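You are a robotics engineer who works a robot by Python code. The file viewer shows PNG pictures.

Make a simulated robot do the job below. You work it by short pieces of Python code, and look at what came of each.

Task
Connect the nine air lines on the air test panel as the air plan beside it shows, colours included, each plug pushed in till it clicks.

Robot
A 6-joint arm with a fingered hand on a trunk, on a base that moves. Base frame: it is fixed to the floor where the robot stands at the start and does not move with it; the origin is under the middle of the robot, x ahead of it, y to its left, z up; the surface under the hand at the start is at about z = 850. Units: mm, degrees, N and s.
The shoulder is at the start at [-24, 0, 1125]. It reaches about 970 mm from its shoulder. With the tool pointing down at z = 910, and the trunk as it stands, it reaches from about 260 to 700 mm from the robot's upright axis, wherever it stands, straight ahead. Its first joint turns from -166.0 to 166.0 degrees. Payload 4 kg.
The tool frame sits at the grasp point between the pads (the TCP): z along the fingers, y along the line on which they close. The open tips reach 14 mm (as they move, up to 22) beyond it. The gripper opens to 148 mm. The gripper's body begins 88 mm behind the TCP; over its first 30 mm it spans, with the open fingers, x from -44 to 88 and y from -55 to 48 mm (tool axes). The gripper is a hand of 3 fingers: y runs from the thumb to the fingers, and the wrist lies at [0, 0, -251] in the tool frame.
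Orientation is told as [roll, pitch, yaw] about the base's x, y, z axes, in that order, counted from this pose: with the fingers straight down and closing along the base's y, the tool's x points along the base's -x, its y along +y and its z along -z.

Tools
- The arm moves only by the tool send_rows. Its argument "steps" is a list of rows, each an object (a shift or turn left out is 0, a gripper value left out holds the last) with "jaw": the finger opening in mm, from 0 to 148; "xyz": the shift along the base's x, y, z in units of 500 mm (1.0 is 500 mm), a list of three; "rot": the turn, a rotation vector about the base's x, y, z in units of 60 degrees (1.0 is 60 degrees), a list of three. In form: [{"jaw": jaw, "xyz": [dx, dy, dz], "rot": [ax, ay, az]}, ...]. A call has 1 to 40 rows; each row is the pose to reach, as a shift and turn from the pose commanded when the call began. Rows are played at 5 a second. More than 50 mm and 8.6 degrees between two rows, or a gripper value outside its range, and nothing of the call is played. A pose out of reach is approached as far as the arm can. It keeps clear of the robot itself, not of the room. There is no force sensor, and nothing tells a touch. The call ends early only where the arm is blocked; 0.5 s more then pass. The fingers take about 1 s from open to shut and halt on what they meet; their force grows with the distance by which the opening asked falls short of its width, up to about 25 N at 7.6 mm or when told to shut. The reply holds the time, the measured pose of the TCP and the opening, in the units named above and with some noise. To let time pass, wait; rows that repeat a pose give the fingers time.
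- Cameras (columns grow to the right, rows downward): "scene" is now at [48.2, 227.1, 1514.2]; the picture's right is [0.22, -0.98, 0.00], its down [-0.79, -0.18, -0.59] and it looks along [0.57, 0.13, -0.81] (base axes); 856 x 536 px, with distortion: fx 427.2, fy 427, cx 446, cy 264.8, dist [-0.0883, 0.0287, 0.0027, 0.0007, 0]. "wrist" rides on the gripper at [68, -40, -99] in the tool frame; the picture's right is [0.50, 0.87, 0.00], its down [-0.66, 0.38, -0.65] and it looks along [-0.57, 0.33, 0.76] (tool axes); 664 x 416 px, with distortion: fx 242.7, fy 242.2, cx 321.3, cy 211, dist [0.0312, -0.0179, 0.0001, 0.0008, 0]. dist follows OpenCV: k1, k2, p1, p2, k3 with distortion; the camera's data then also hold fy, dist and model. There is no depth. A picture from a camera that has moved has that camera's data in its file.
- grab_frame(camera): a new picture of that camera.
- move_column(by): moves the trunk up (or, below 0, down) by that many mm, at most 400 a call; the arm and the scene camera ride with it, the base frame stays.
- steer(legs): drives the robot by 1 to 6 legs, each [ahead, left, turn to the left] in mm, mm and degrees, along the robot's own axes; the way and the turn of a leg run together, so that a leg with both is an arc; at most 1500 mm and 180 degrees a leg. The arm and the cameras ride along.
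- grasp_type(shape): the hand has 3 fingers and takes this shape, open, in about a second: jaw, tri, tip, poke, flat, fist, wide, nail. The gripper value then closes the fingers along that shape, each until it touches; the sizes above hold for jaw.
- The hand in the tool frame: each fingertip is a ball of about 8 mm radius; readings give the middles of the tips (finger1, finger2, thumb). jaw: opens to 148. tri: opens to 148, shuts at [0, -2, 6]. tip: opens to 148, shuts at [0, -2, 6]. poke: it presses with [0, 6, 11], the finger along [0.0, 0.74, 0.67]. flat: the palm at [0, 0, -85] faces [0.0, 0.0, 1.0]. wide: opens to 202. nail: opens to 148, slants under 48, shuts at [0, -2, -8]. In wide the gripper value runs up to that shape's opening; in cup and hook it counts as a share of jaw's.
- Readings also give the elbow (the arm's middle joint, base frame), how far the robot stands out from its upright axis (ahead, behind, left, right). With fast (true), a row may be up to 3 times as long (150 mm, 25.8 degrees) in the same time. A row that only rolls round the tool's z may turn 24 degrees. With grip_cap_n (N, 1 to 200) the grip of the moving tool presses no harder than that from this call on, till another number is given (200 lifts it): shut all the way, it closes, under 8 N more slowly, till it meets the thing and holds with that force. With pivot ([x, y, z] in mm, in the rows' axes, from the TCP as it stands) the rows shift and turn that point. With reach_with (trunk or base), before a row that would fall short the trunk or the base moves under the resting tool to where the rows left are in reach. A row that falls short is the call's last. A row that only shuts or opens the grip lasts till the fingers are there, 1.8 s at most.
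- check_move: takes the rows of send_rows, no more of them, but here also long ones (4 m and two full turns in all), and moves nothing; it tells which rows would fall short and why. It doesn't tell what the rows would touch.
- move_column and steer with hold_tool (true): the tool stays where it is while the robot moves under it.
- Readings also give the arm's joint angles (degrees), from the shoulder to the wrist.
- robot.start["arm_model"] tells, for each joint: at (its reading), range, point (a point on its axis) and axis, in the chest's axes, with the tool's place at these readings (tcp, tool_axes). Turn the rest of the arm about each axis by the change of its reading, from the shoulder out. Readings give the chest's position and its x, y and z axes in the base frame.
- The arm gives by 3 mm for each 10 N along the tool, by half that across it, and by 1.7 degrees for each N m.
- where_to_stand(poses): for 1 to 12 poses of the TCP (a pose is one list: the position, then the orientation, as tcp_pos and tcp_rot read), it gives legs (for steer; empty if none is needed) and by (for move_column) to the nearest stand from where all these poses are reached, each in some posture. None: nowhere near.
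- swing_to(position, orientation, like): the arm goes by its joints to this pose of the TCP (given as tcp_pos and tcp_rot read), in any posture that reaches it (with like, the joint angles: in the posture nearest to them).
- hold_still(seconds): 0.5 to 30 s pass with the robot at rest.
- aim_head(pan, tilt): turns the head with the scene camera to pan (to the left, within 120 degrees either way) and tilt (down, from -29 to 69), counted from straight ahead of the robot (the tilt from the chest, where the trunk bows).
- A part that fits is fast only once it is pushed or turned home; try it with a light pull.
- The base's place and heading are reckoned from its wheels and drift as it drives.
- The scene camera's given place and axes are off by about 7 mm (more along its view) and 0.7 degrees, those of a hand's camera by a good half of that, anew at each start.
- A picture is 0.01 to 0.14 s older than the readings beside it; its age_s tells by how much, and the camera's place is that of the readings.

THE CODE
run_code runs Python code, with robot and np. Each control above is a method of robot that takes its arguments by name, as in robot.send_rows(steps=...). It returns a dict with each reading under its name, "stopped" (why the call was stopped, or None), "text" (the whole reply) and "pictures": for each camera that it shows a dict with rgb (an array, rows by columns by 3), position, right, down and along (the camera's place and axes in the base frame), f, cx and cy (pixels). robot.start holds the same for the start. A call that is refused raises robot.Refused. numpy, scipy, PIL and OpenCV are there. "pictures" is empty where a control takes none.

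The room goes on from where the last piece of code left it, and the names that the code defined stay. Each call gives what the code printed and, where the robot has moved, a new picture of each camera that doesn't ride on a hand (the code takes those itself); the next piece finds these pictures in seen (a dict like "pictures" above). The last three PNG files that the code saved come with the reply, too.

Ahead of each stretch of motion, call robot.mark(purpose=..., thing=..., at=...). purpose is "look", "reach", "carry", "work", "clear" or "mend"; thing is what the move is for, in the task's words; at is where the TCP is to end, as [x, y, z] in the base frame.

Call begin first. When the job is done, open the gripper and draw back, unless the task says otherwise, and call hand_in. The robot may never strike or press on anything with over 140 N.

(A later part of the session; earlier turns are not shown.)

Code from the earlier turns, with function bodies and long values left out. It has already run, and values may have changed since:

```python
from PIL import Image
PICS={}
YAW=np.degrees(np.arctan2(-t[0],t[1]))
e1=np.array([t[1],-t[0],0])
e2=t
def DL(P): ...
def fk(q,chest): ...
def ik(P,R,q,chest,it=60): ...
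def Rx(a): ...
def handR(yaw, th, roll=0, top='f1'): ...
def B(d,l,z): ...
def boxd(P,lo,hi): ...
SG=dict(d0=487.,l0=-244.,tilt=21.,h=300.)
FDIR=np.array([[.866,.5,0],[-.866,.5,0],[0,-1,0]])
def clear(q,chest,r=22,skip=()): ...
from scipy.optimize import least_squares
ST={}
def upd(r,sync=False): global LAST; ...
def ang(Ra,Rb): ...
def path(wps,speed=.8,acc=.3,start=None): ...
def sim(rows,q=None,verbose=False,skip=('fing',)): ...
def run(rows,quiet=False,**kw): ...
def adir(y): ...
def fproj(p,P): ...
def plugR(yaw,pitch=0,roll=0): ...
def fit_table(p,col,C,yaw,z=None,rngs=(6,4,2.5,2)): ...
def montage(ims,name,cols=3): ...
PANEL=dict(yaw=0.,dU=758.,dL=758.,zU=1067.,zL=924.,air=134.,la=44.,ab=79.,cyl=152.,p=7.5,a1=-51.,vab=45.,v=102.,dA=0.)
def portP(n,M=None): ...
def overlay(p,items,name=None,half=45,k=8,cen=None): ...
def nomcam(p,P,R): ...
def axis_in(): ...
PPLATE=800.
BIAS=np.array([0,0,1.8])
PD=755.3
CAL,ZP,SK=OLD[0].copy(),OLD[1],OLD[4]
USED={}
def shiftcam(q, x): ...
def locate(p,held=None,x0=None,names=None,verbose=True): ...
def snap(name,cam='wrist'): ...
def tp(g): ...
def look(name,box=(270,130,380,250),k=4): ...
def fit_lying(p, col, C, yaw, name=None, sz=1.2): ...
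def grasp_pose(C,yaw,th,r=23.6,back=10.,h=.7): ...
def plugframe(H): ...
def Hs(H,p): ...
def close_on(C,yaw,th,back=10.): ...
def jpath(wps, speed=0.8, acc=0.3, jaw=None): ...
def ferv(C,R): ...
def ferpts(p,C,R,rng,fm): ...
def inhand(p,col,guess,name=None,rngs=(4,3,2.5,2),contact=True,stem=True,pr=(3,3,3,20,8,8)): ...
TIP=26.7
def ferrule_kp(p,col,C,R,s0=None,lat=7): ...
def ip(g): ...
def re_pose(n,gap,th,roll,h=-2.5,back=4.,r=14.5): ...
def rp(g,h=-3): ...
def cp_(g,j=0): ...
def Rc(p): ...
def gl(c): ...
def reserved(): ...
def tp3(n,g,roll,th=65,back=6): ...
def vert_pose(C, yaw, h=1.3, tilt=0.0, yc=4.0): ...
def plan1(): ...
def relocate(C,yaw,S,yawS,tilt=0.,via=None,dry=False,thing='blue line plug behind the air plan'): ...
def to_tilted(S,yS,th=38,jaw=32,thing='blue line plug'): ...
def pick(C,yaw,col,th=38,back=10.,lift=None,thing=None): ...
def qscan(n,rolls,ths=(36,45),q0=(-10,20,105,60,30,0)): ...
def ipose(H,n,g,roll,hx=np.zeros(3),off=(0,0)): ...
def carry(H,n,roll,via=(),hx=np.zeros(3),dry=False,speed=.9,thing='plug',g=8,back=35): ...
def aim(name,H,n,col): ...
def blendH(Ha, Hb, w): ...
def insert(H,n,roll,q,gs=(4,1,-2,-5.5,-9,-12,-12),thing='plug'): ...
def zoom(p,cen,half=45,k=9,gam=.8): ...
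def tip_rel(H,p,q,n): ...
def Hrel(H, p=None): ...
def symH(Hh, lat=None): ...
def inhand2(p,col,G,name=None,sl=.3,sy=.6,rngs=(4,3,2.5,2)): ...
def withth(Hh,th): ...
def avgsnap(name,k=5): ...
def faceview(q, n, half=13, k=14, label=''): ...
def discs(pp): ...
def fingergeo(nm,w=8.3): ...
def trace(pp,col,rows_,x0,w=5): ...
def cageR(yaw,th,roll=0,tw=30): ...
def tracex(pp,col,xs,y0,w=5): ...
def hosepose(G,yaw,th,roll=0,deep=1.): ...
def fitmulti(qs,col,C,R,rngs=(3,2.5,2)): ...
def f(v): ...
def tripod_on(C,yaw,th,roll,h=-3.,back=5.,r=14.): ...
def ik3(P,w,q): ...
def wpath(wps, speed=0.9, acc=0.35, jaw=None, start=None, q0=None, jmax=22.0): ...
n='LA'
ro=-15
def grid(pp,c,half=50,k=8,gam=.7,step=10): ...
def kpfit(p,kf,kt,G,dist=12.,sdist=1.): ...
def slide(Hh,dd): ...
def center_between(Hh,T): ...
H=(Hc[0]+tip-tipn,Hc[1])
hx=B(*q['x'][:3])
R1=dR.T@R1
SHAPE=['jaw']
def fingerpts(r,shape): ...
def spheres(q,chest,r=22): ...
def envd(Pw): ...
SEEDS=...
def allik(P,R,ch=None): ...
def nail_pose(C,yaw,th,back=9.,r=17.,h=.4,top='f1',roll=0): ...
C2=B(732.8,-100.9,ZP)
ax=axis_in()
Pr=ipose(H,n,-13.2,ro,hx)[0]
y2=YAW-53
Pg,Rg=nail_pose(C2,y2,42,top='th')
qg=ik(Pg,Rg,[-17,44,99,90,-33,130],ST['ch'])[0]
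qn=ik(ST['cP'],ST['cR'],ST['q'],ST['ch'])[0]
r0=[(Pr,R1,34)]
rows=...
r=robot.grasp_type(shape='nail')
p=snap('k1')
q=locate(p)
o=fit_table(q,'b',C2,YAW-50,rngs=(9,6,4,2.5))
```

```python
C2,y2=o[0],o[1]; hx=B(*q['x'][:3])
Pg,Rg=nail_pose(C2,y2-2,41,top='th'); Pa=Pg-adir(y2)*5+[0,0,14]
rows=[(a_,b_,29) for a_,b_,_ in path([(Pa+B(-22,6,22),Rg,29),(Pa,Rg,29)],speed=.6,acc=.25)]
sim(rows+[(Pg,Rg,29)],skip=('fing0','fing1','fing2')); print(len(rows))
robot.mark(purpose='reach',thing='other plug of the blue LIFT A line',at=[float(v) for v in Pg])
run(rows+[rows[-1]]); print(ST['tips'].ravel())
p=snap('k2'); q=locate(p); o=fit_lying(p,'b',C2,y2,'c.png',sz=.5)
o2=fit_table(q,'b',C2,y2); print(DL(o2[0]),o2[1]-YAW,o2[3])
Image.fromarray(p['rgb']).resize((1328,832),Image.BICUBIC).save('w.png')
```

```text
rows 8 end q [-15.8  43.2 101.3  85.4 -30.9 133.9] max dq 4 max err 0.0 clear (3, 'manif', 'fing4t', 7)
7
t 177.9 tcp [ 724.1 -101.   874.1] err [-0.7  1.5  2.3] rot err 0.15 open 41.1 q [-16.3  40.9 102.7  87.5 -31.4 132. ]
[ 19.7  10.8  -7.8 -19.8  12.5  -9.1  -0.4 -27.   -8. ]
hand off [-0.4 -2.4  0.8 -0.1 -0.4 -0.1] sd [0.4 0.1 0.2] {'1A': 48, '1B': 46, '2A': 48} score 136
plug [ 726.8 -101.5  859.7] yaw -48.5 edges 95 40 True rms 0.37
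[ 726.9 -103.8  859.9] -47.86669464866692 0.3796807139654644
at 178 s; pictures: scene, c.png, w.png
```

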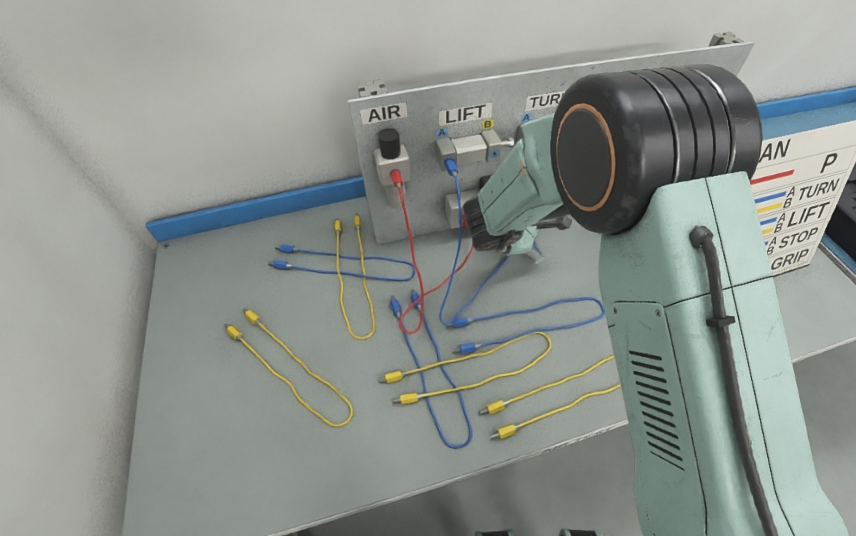

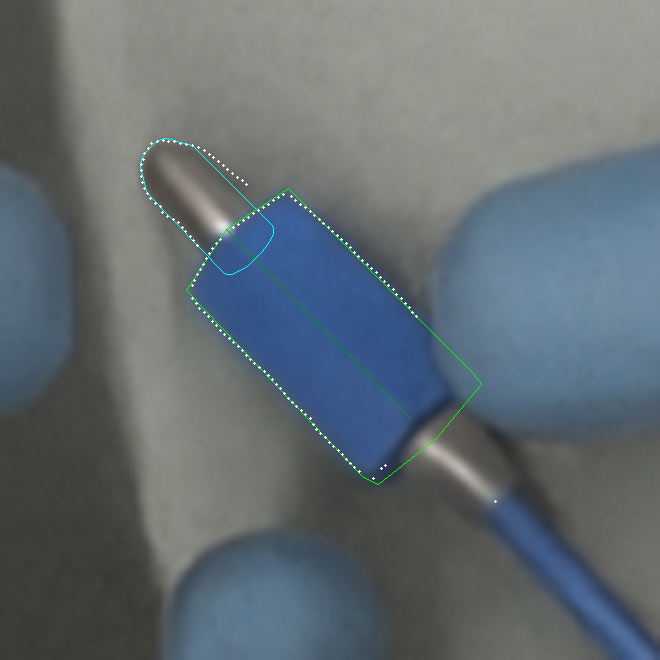

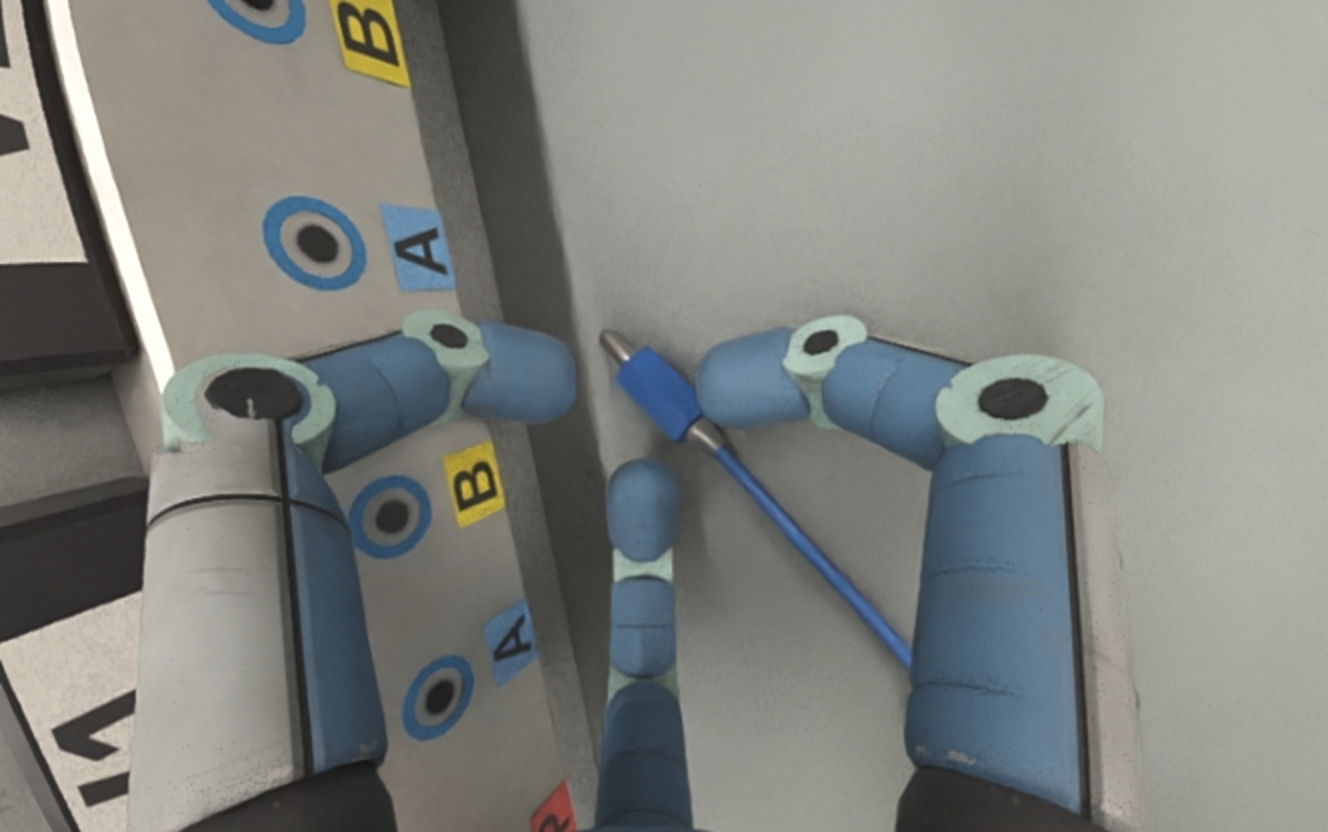

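```python
def npick(C,yaw,th,top='f1',back=9.,thing='plug',lift=None,cap=22,dyaw=0):
    Pg,Rg=nail_pose(C,yaw+dyaw,th,back=back,top=top); j=ST['jaw']
    robot.mark(purpose='reach',thing=thing,at=[float(v) for v in Pg])
    run([(Pg+[0,0,6],Rg,j),(Pg+[0,0,1.5],Rg,j),(Pg+[0,0,.3],Rg,j),(Pg+[0,0,-1.2],Rg,0),(Pg+[0,0,-1.6],Rg,0),(Pg+[0,0,-1.6],Rg,0),(Pg+[0,0,-1.6],Rg,0)],grip_cap_n=8); print('closed',ST['tips'].ravel())
    return Pg,Rg,(Rg.T@(C-BIAS-Pg),Rg.T@plugR(yaw))
C2=np.r_[o[0][:2],859.3]; y2=o[1]
Pg,Rg,H0=npick(C2,y2,41,'th',thing='other plug of the blue LIFT A line')
p3=snap('k3'); Ha,sd,im1=inhand(p3,'b',H0,None,contact=False,pr=(3,2,.5,5,1,4)); print(Ha[0]-H0[0],Hs(Ha,p3))
im1.save('c.png')
```

```text
t 179.9 tcp [ 728.4 -101.7  859.1] err [-0.3  1.9  3.5] rot err 0.31 open 10.2 q [-16.1  43.1 101.5  85.1 -31.1 134. ]
closed [ 12.3   6.8  -7.9 -13.9   7.8  -7.7   0.1 -10.3  -7.8]
[0.3 0.2 0.3] ('theta 41.8 tips', array([ -7.6, -12. ,   1.5,  -8.1,  14.2,   0.7,   5.3,   0.1,  12.8]), 'open', 10.2)
at 180 s; pictures: scene, c.png
```

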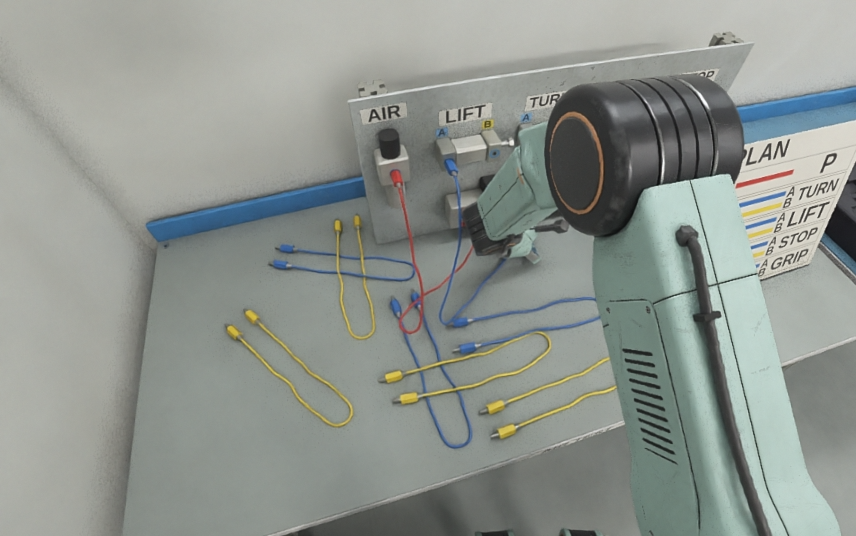

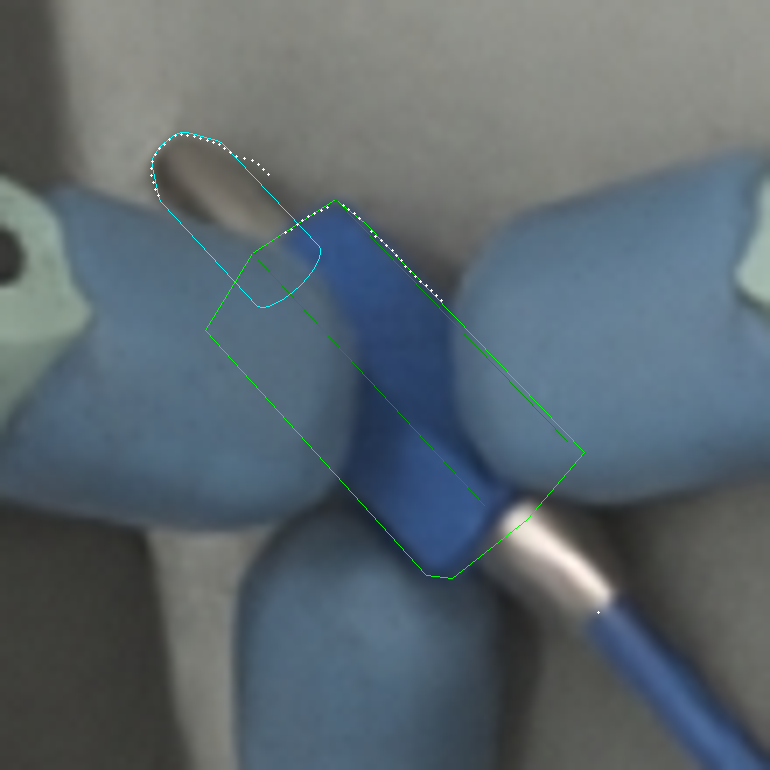

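```python
robot.mark(purpose='carry',thing='blue line plug to V2 A',at=[float(v) for v in portP('2A')-axis_in()*45])
run([(Pg+B(-1,0,3),Rg,0)],quiet=True,grip_cap_n=8)
run([(Pg+B(-6,0,10),Rg,0),(Pg+B(-16,-3,22),Rg,0),(Pg+B(-24,-6,32),Rg,0),(Pg+B(-24,-6,32),Rg,0)],grip_cap_n=20); print(ST['tips'].ravel())
p4=snap('k4'); Hb,sd,im2=inhand(p4,'b',Ha,None,contact=False,pr=(3,1,1,10,4,4)); print(Hb[0]-Ha[0],sd,Hs(Hb,p4))
montage([im1,im2],'c.png')
```

```text
t 181.9 tcp [ 704.9 -108.9  891.9] err [0.2 0.7 2.7] rot err 0.24 open 9.0 q [-15.4  37.  107.4  84.8 -30.7 133.7]
[ 12.8   6.3  -8.  -13.2   6.   -8.1   0.2  -7.8 -11.1]
[-0.6 -0.4  1.4] [0.3 0.4 0.6 2.1 0.9 0.7] ('theta 47.5 tips', array([ -8.6, -13.2,   1.9,  -8.6,  12.8,   2. ,  -1.4,  -0.5,  14.3]), 'open', 9.0)
at 182 s; pictures: scene, c.png
```

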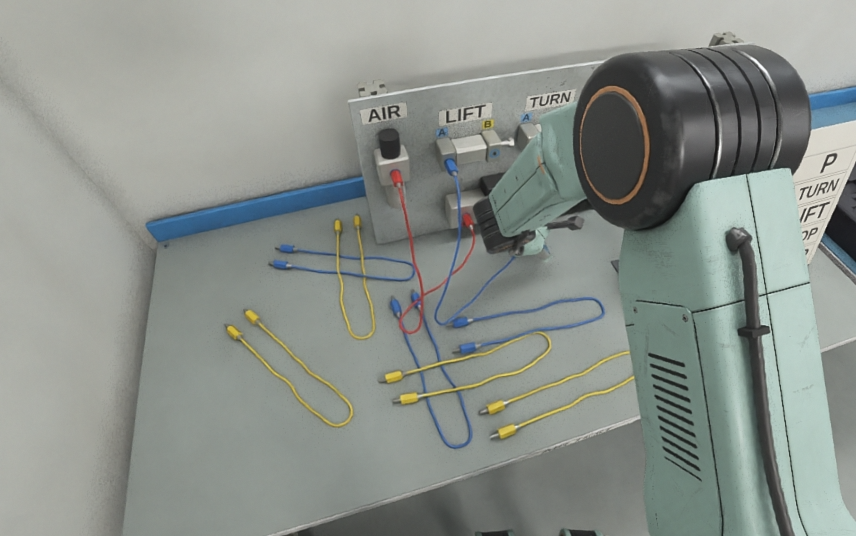

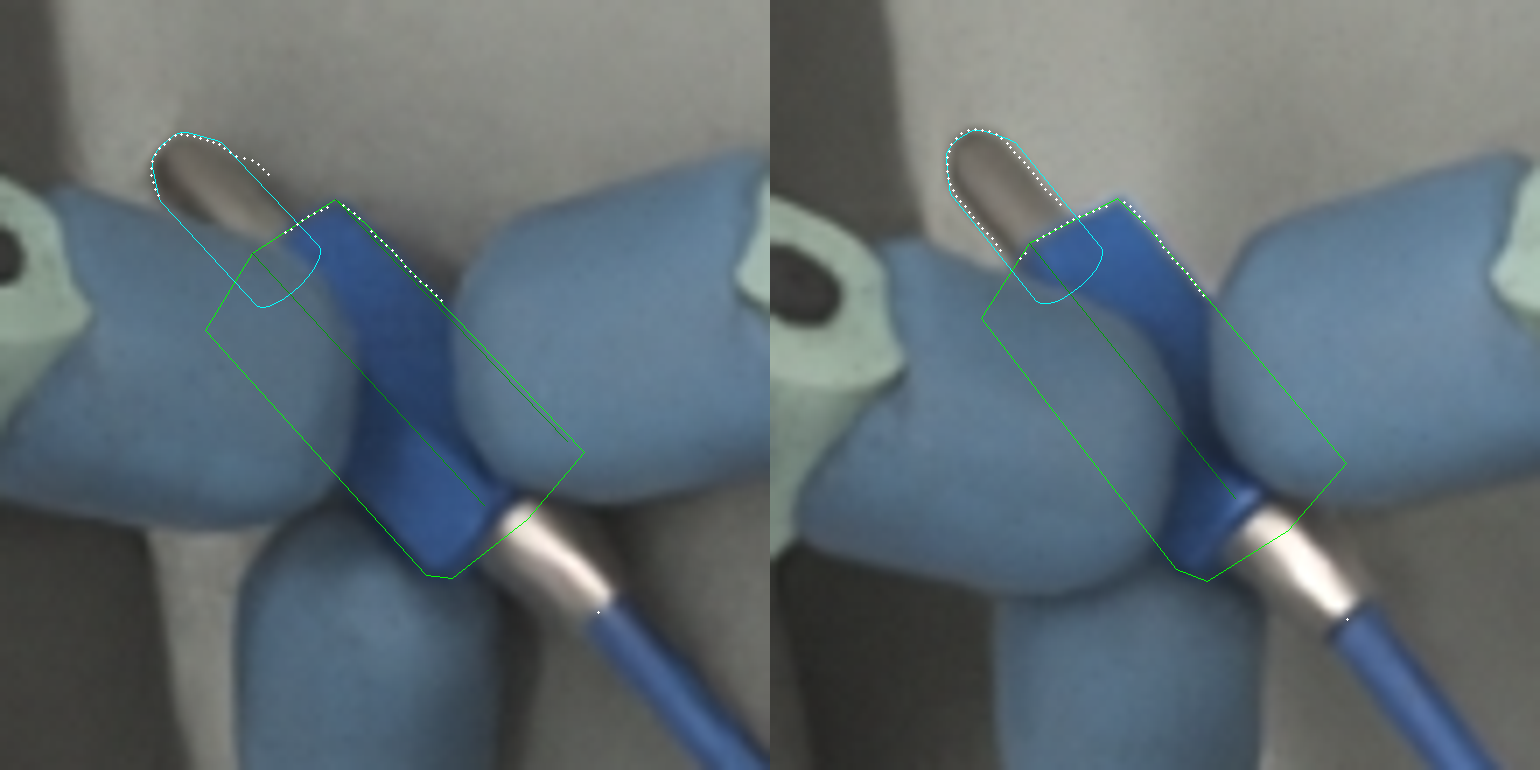

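```python
def Hrel(H,top=0):
    F=np.c_[FDIR[top],np.cross(FDIR[top],[0,0,1.]),[0,0,1.]]
    c=H[0]@F; a=H[1][:,0]@F; t=c+a*TIP
    return 'c %s yaw %.1f th %.1f tip %s'%(c.round(1),np.degrees(np.arcsin(a[1])),np.degrees(np.arctan2(a[2],a[0])),t.round(1))
for h in (H0,Ha,Hb): print(Hrel(h,2))
n='2A'; ro=15; H=Hb
P1,R1=ipose(H,n,8,ro); q1=ik(P1,R1,[-3,30,115,30,-25,150],ST['ch']); print(q1,[x.round() for x in allik(P1,R1)])
for ro_ in (20,30,40): print(ro_,[x.round() for x in allik(*ipose(H,n,8,ro_))])
```

```text
c [-2.  -0.  -2.1] yaw 0.0 th 41.0 tip [18.2 -0.  15.4]
c [-2.2 -0.3 -1.8] yaw 0.2 th 41.8 tip [17.7 -0.2 16. ]
c [-1.8  0.4 -0.4] yaw -0.3 th 47.5 tip [16.3  0.2 19.3]
(array([ -0. ,  31.8, 116.2,  -5.3, -24.9, 162.4]), 0.009956421930671781) [array([ -0.,  32., 116.,  -5., -25., 162.])]
20 [array([ -2.,  32., 117.,   5., -27., 150.])]
30 [array([ -5.,  33., 118.,  20., -34., 132.])]
40 [array([ -8.,  36., 118.,  30., -42., 119.])]
at 182 s; pictures: none, as the robot has not moved
```

```python
def goport(H,n,roll,seed,via=(),g=8,back=22,dry=False,thing='plug',hx=np.zeros(3),speed=.95):
    P1,R1=ipose(H,n,g,roll,hx); q1,e=ik(P1,R1,seed,ST['ch']); assert e<.5,(q1,e)
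    Pb=P1-axis_in()*back; qb_=ik(Pb,R1,q1,ST['ch'])[0]
    rows=wpath(list(via)+[(Pb,qb_),(P1,q1)],speed=speed); rows[-1]=(P1,R1,ST['jaw'])
    sim(rows,verbose=dry,skip=('fing0',))
    if dry: return rows
    robot.mark(purpose='carry',thing=thing,at=[float(v) for v in P1]); run(rows+[rows[-1]])
def aim(name,H,n,col,top=0):
    p=snap(name); H2,sd,im=inhand(p,col,H,None,contact=False,rngs=(3,2.5,2),pr=(1.5,.8,.8,8,2,2)); q=locate(p,held=H2)
    Ct=q['W']+B(*q['x'][:3])+q['dR']@p['cR']@H2[0]; Rt_=q['dR']@p['cR']@H2[1]
    im2=overlay(q,[(Ct,Rt_),(portP(n),None)],None,half=55,k=7)
    print('was',Hrel(H,top),'\nnow',Hrel(H2,top),Hs(H2,p)[1],'tip',tip_rel(H2,p,q,n))
    montage([im,im2],'c.png'); return p,H2,q
ro=22
goport(H,n,ro,[-3,30,115,5,-25,150],thing='blue line plug to V2 A')
p,H2,q=aim('k5',H,n,'b',2)
```

```text
rows 9 end q [ -2.5  32.3 117.1   8.8 -28.3 145.9] max dq 12 max err 0.0 clear (17, 'manif', 'fing2t', 8)
t 184.6 tcp [ 719.2 -146.8  929.1] err [-1.3  1.4  1.2] rot err 0.14 open 7.1 q [ -2.6  32.1 117.1   9.1 -28.3 145.5]
hand off [ 0.4 -0.9  1.2  0.  -0.   0.1] sd [0.2 0.1 0.3] {'2A': 39, '2B': 48, '3A': 29} score 112
was c [-1.8  0.4 -0.4] yaw -0.3 th 47.5 tip [16.3  0.2 19.3] 
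now c [-1.8  1.3  1. ] yaw -9.5 th 43.7 tip [17.3 -3.1 19.2] [ -7.  -14.7   5.8 -11.2  10.7   2.    1.2   0.8  13.3] tip (array([-6.9, -3.5,  3.3]), array([ -7.6,   7. , -42.8]))
at 185 s; pictures: scene, c.png
```

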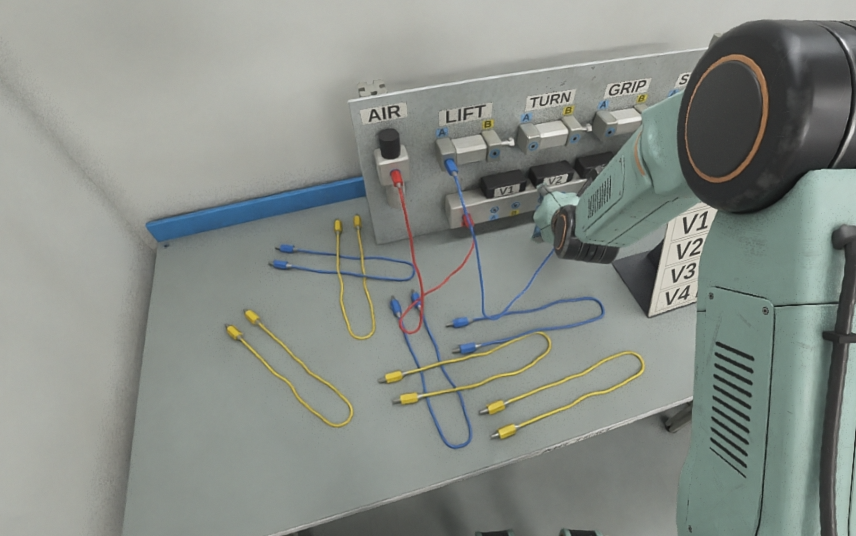

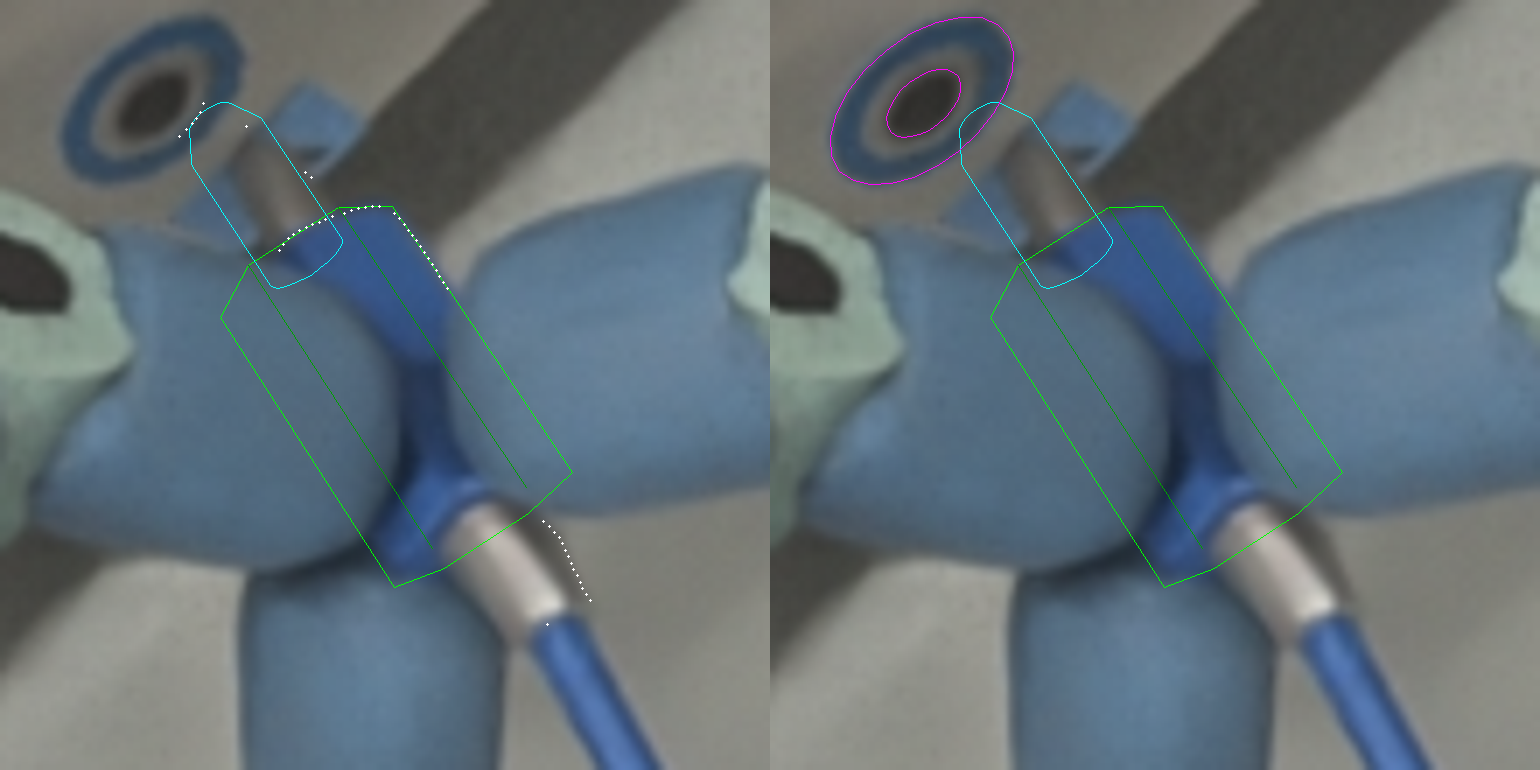

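```python
p=snap('k6'); print(ST['tips'].ravel(), robot.grab_frame(camera='wrist')['t'])
montage([grid(PICS['k4'],(322,192),half=45,k=8),grid(p,(322,192),half=45,k=8)],'c.png')
```

```text
Traceback (most recent call last):
  File "code138", line 2, in <module>
    p=snap('k6'); print(ST['tips'].ravel(), robot.grab_frame(camera='wrist')['t'])
                                            ~~~~~~~~~~~~~~~~~~~~~~~~~~~~~~~~^^^^^
KeyError: 't'
at 185 s; pictures: none, as the robot has not moved
```

```python
print(ST['tips'].ravel())
montage([grid(PICS['k4'],(322,192),half=45,k=8),grid(p,(322,192),half=45,k=8)],'c.png')
```

```text
[ 12.8   6.3  -8.  -13.2   6.   -8.1   0.2  -8.1  -7.9]
at 185 s; pictures: c.png
```

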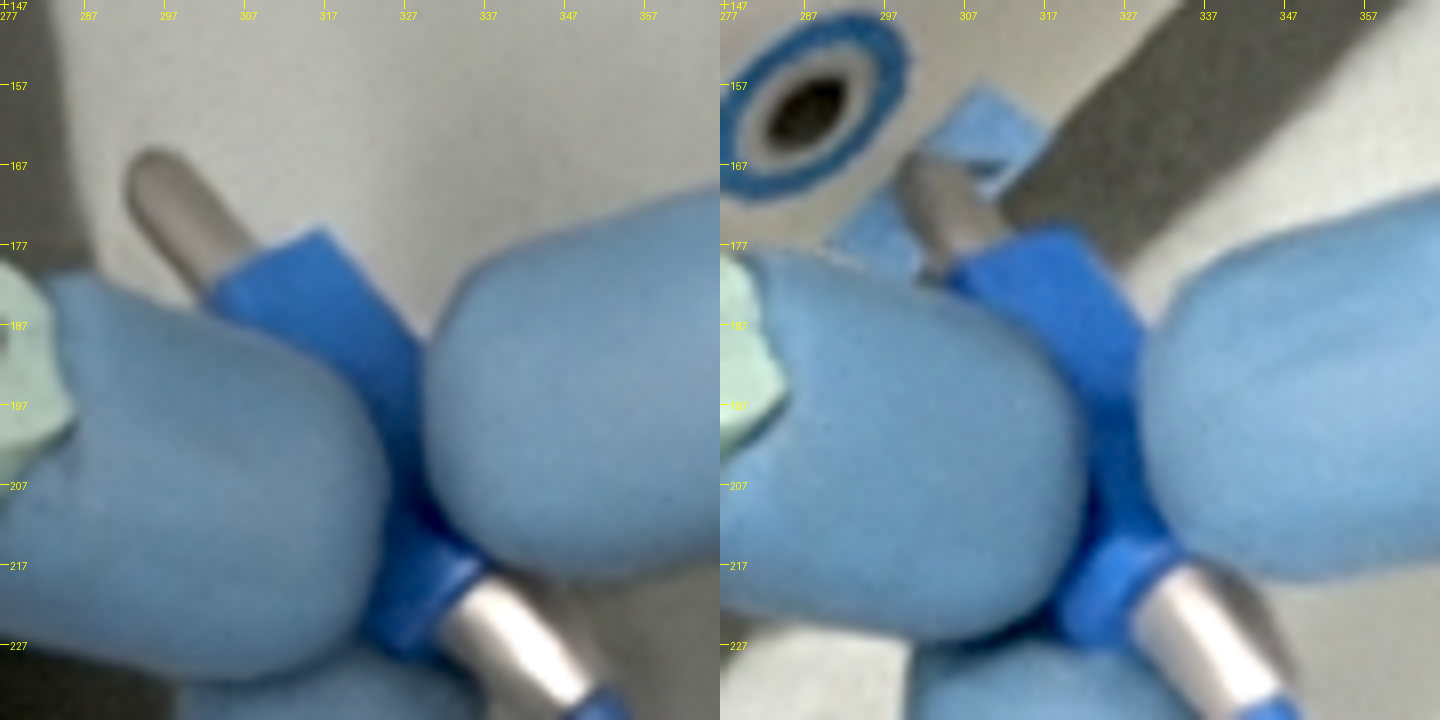

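```python
def kpfit2(p,kf,kt,G,top=0,lat=0.3,sl=.6,sy=1.5):
    q=nomcam(p,np.zeros(3),np.eye(3)); F0=plugframe(G); L=np.cross(FDIR[top],[0,0,1.])
    def pose(v):
        a=F0@np.array([1,v[3],v[4]]); a/=np.linalg.norm(a); c=G[0]+v[:3]; return c,plugframe((c,np.c_[a,a,a]))
    def f(v):
        c,R=pose(v); return np.r_[(fproj(q,c+R[:,0]*SK)[0]-kf)/.4,(fproj(q,c+R[:,0]*TIP)[0]-kt)/.5,((c-R[:,0]*8)@L-lat)/sl,np.degrees(R[:,0]@L)/sy]
    s_=least_squares(f,np.zeros(5)); print('res',s_.fun.round(1)); return pose(s_.x)
qn_=nomcam(p,np.zeros(3),np.eye(3)); print(fproj(qn_,[Hb[0]+Hb[1][:,0]*SK,Hb[0]+Hb[1][:,0]*TIP]))
for sy in (1.5,10):
    Hk=kpfit2(p,(345.2,234.2),(302.8,168.2),Hb,2,sy=sy); print(Hrel(Hk,2),Hs(Hk,p)[1])
ims=[]
for r0 in (10,30):
    Hh,sd,im=inhand(p,'b',(Hk[0],Hk[1]@Rx(r0)),None,contact=False,stem=False,rngs=(2.5,2,2),pr=(1,.5,.5,15,2,2)); print(Hrel(Hh,2),sd,Hs(Hh,p)[1]); ims.append(im)
montage(ims,'c.png')
```

```text
[[349.1 235. ]
 [294.6 167.7]]
res [ 0.   0.1  0.  -0.2  0.1  0.5]
c [-2.7  0.5  1.3] yaw 0.8 th 58.9 tip [11.1  0.8 24.2] [-10.  -13.2   1.5  -9.6  12.8   2.3  -2.3  -1.   14. ]
res [ 0.   0.   0.  -0.   0.   0.1]
c [-2.7  0.4  1.2] yaw 0.9 th 59.0 tip [11.1  0.9 24.1] [-10.  -13.1   1.3  -9.5  12.9   2.3  -2.3  -1.   13.9]
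c [-2.3  1.   1.3] yaw 0.1 th 59.4 tip [11.3  1.  24.3] [0.4 0.3 0.5 2.5 1.1 0.7] [-10.1 -13.8   1.3 -10.   12.2   1.6  -2.6  -1.2  13.6]
c [-2.2  1.1  1.3] yaw 0.1 th 59.0 tip [11.6  1.1 24.2] [0.3 0.1 0.5 2.7 1.2 0.4] [-10.1 -13.8   1.2 -10.   12.2   1.6  -2.6  -1.3  13.5]
at 185 s; pictures: c.png
```

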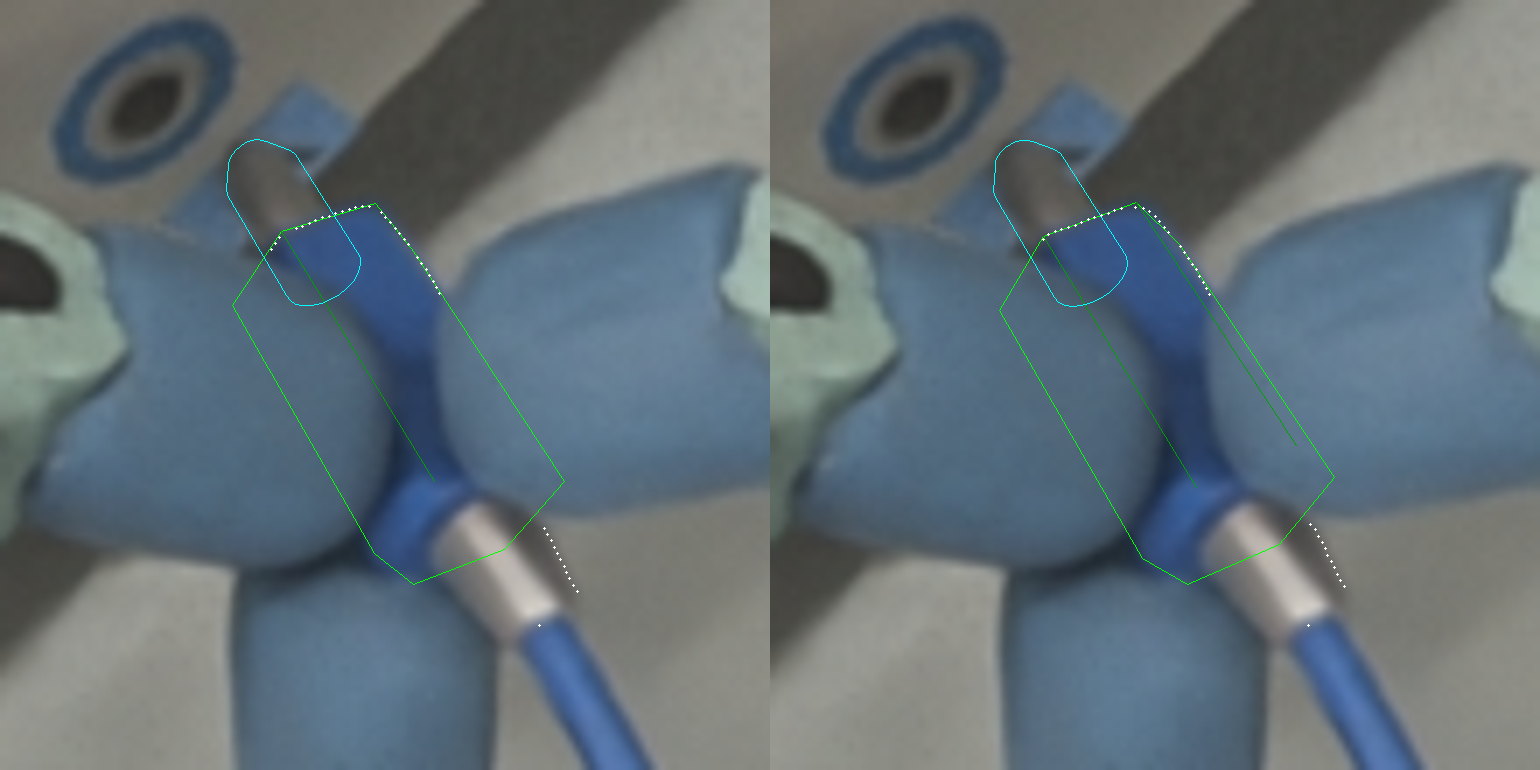

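```python
H=Hk; q=locate(p,held=H)
def enter(H,n,roll,q,gs=(3,0,-2.5,-5,-5),thing='plug',g0=7):
    hx=B(*q['x'][:3]); P1,R1=ipose(H,n,g0,roll,hx); R1=q['dR'].T@R1; j=ST['jaw']
    rows=[(a_,b_,j) for a_,b_,_ in path([(P1,R1,j)],speed=.8,acc=.5)] if (ang(R1,ST['cR'])>2 or np.linalg.norm(P1-ST['cP'])>4) else []
    rows+=[(ipose(H,n,g,roll,hx)[0],R1,j) for g in gs]
    sim(rows+[(ipose(H,n,-14,roll,hx)[0],R1,j)],skip=('fing',))
    robot.mark(purpose='work',thing=thing,at=[float(v) for v in rows[-1][0]]); run(rows); print(ST['tips'].ravel())
    ST['ins']=dict(H=H,n=n,roll=roll,hx=hx,R=R1,x=q['x'].copy(),thing=thing)
def push(gs,cap=None,thing=None):
    I=ST['ins']; rows=[(ipose(I['H'],I['n'],g,I['roll'],I['hx'])[0],I['R'],ST['jaw']) for g in gs]
    robot.mark(purpose='work',thing=thing or I['thing'],at=[float(v) for v in rows[-1][0]]); run(rows,**({} if cap is None else dict(grip_cap_n=cap))); print(ST['tips'].ravel())
def chk(name,dx=0,used=None):
    I=ST['ins']; p=snap(name); n=I['n']
    if used is not None: USED[n]=used
    q=locate(p,held=I['H'],x0=I['x']+[dx,0,0,0,0,0]); USED.pop(n,None); print('tip if rigid',tip_rel(I['H'],p,q,n)[0],'give',q['x'][:3]-I['x'][:3])
    M=Image.new('RGB',(1440,720)); M.paste(grid(p,(322,190),half=45),(0,0)); M.paste(faceview(q,n,k=27).resize((720,720)),(720,0)); M.save('c.png'); return p,q
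enter(H,n,ro,q,thing='blue line plug into V2 A')
p,q=chk('k7')
```

```text
hand off [ 0.3 -0.9  1.4  0.1 -0.   0.1] sd [0.2 0.1 0.3] {'2A': 48, '2B': 48, '3A': 29} score 122
rows 9 end q [ -0.5  37.1 117.2  -3.8 -43.4 157.7] max dq 8 max err 0.0 clear (65, 'manif', 'hand-112', 8)
t 186.8 tcp [ 728.3 -146.2  929.7] err [-3.8  0.6  1.4] rot err 0.44 open 8.1 q [ -0.3  36.1 119.4  -3.5 -44.4 157.3]
[ 12.7   6.5  -7.6 -12.4   7.1  -9.1   0.4  -8.3  -8. ]
hand off [-2.3 -0.8  1.4 -0.3 -0.1 -0.5] sd [0.1 0.1 0.1] {'1A': 15, '2A': 28, '2B': 48, '3A': 45} score 131
tip if rigid [ 2.4 -0.3 -0.1] give [-2.6  0.1 -0.1]
at 187 s; pictures: scene, c.png
```

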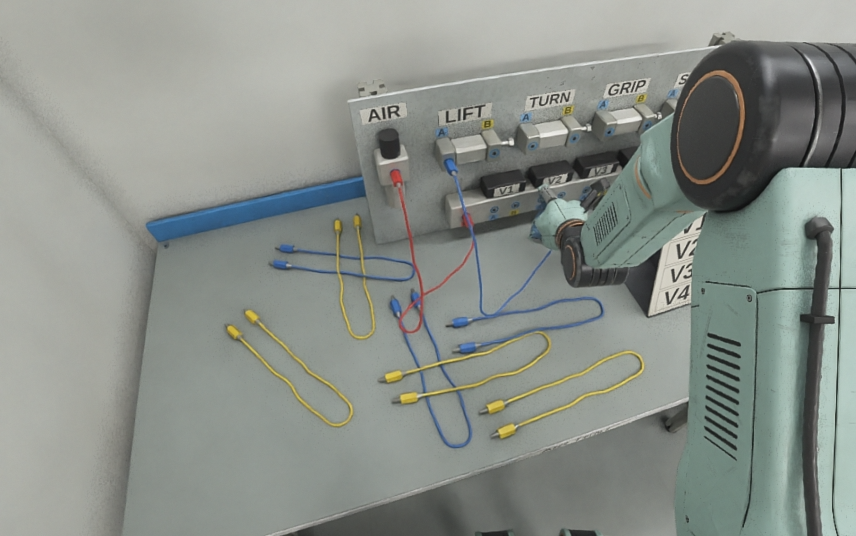

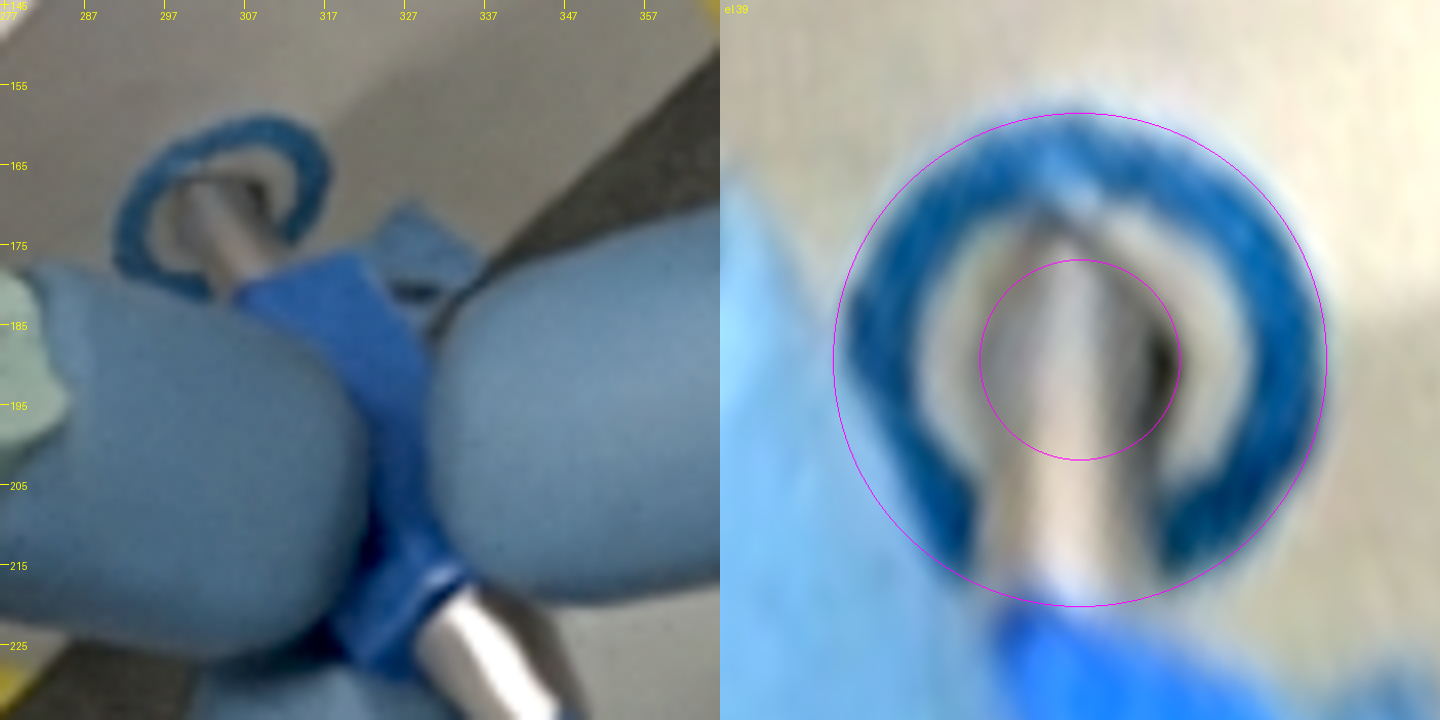

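```python
def camdir(q,n):
    a=axis_in(); u=q['position']-portP(n); u-=a*(u@a); return u/np.linalg.norm(u)
def nudge(q,du,dv=0.):
    # move the aim by du away from the camera's side (dv to the left in the face view)
    I=ST['ins']; u=camdir(q,I['n']); v=np.cross(axis_in(),u); I['hx']=I['hx']+u*du+v*dv
nudge(q,2.2,-.3)
push((-2,-3,-5.5,-5.5))
p,q=chk('k8')
```

```text
t 187.7 tcp [ 731.2 -145.5  926.8] err [-1.4  1.   0.7] rot err 0.24 open 8.0 q [ -0.5  36.6 119.   -3.3 -44.6 157.2]
[ 12.7   6.5  -7.6 -13.2   5.6  -9.6   0.   -9.1  -7.9]
hand off [ 0.3 -0.6  1.4 -0.3 -0.1 -0.4] sd [0.1 0.1 0.1] {'1A': 11, '1B': 26, '2A': 22, '2B': 48, '3A': 39} score 138
tip if rigid [ 5.5  0.4 -2.2] give [0.  0.3 0. ]
at 188 s; pictures: scene, c.png
```

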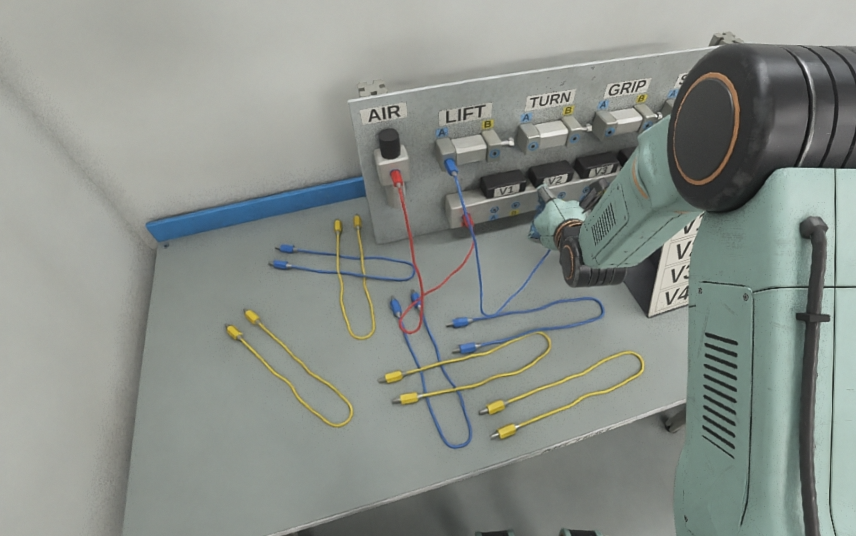

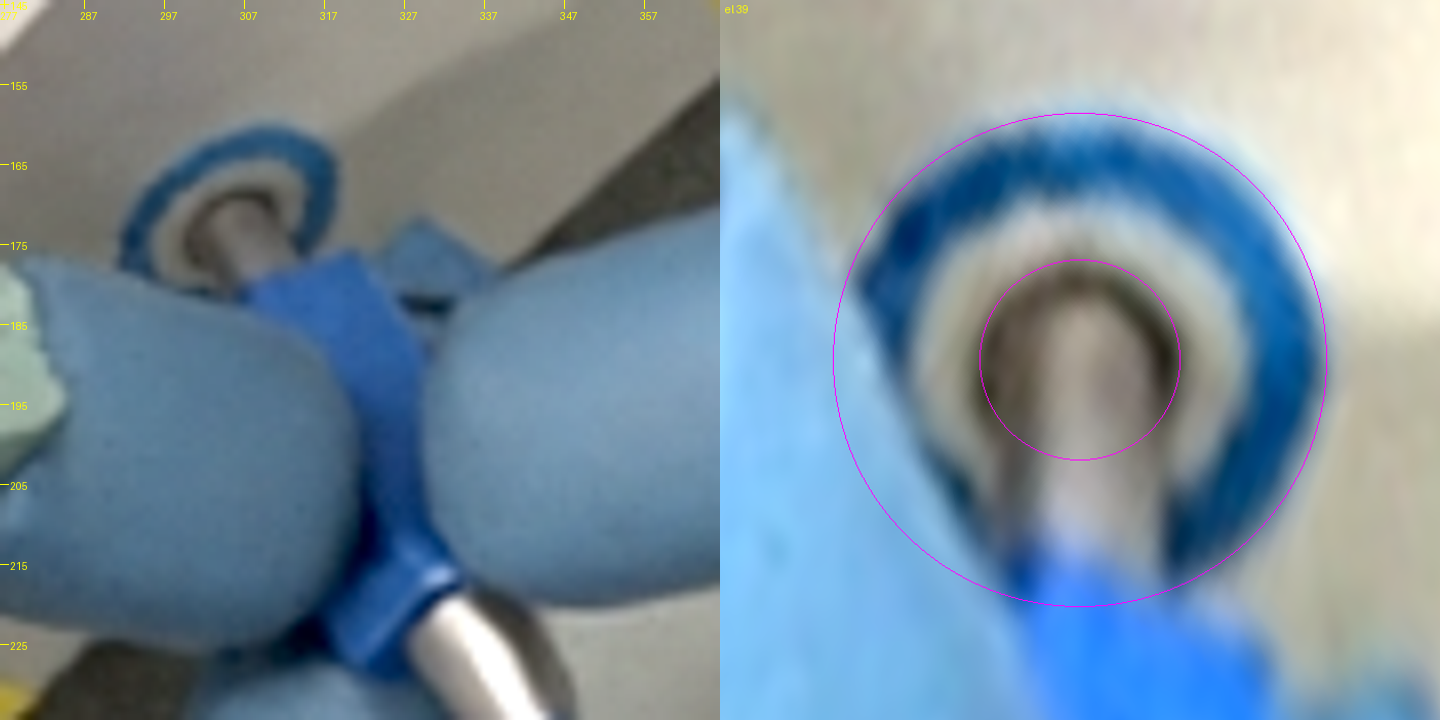

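```python
push((-9,-12.5,-16,-19,-21.5,-21.5),cap=200)
p,q=chk('k9',dx=-5,used=2)
```

```text
t 189.4 tcp [ 742.9 -146.2  927. ] err [-5.7  0.5  0.9] rot err 0.39 open 7.7 q [ -0.9  37.4 116.5  -2.7 -42.7 157.1]
[ 12.7   6.9  -8.6 -12.8   7.7  -8.9  -0.3  -8.3  -8.6]
hand off [-4.2 -1.   1.2 -0.2  0.1 -0.4] sd [0.1 0.1 0.1] {'1A': 15, '1B': 48, '2B': 48, '3A': 48} score 150
tip if rigid [16.9 -0.3 -2.5] give [-4.5 -0.1 -0.2]
at 189 s; pictures: scene, c.png
```

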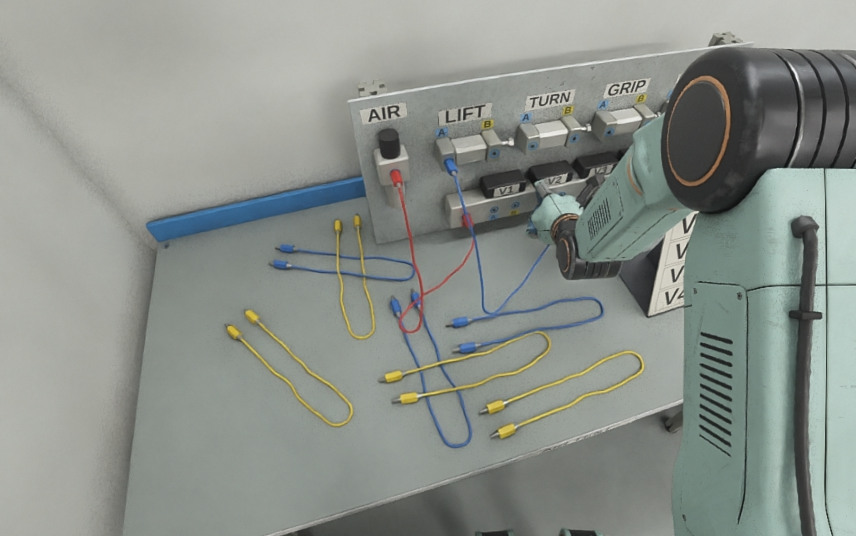

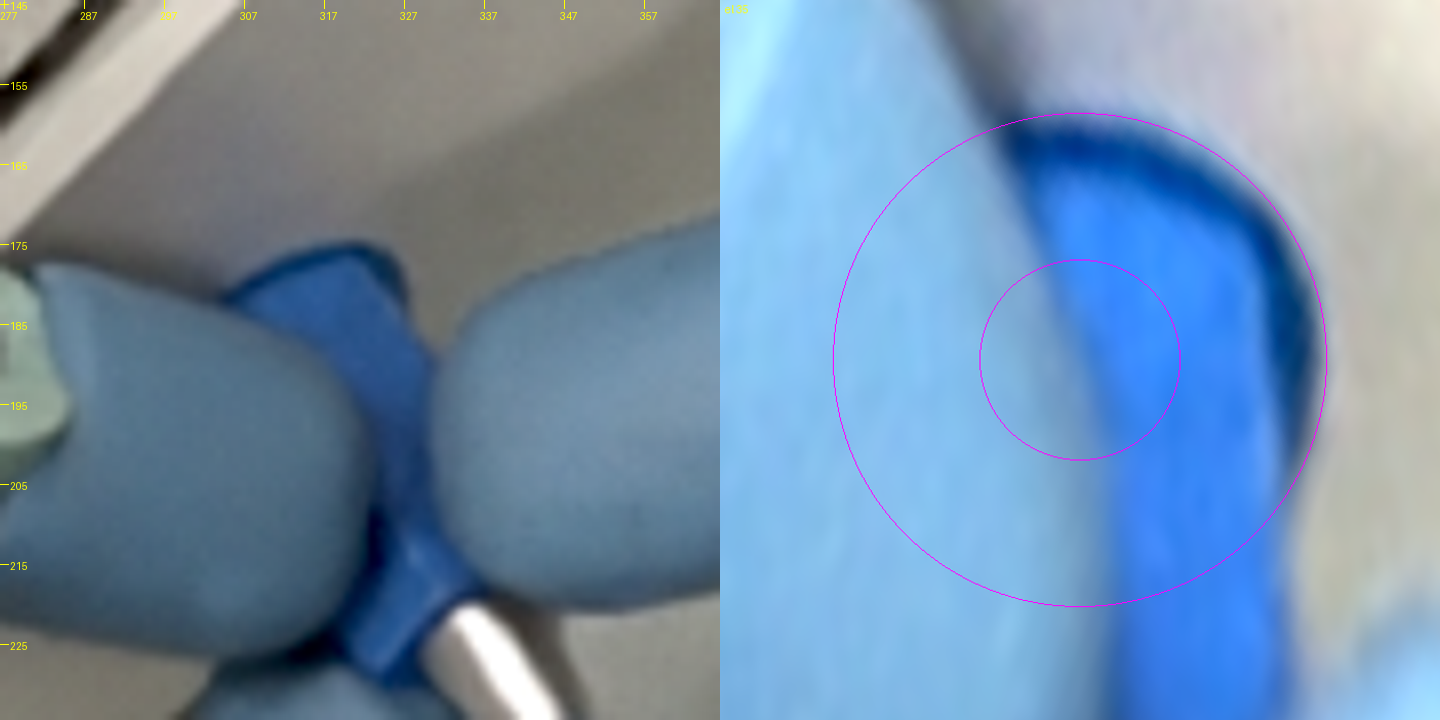

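```python
push((-17,-13,-13),thing='light pull on blue line plug at V2 A')
p,q=chk('k10',dx=2.5,used=1)
```

```text
t 190.2 tcp [ 742.4 -146.2  927.2] err [2.3 0.4 1.1] rot err 0.33 open 7.2 q [ -0.7  37.3 117.1  -3.1 -43.6 157.2]
[ 12.5   6.1  -8.9 -12.8   7.7  -8.9  -0.5  -7.4  -7.8]
hand off [ 3.7 -1.   1.4 -0.4 -0.1 -0.3] sd [0.1 0.1 0.1] {'1A': 15, '1B': 48, '2B': 48, '3A': 48} score 148
tip if rigid [16.4 -0.1 -2.2] give [ 3.4 -0.1  0. ]
at 190 s; pictures: scene, c.png
```

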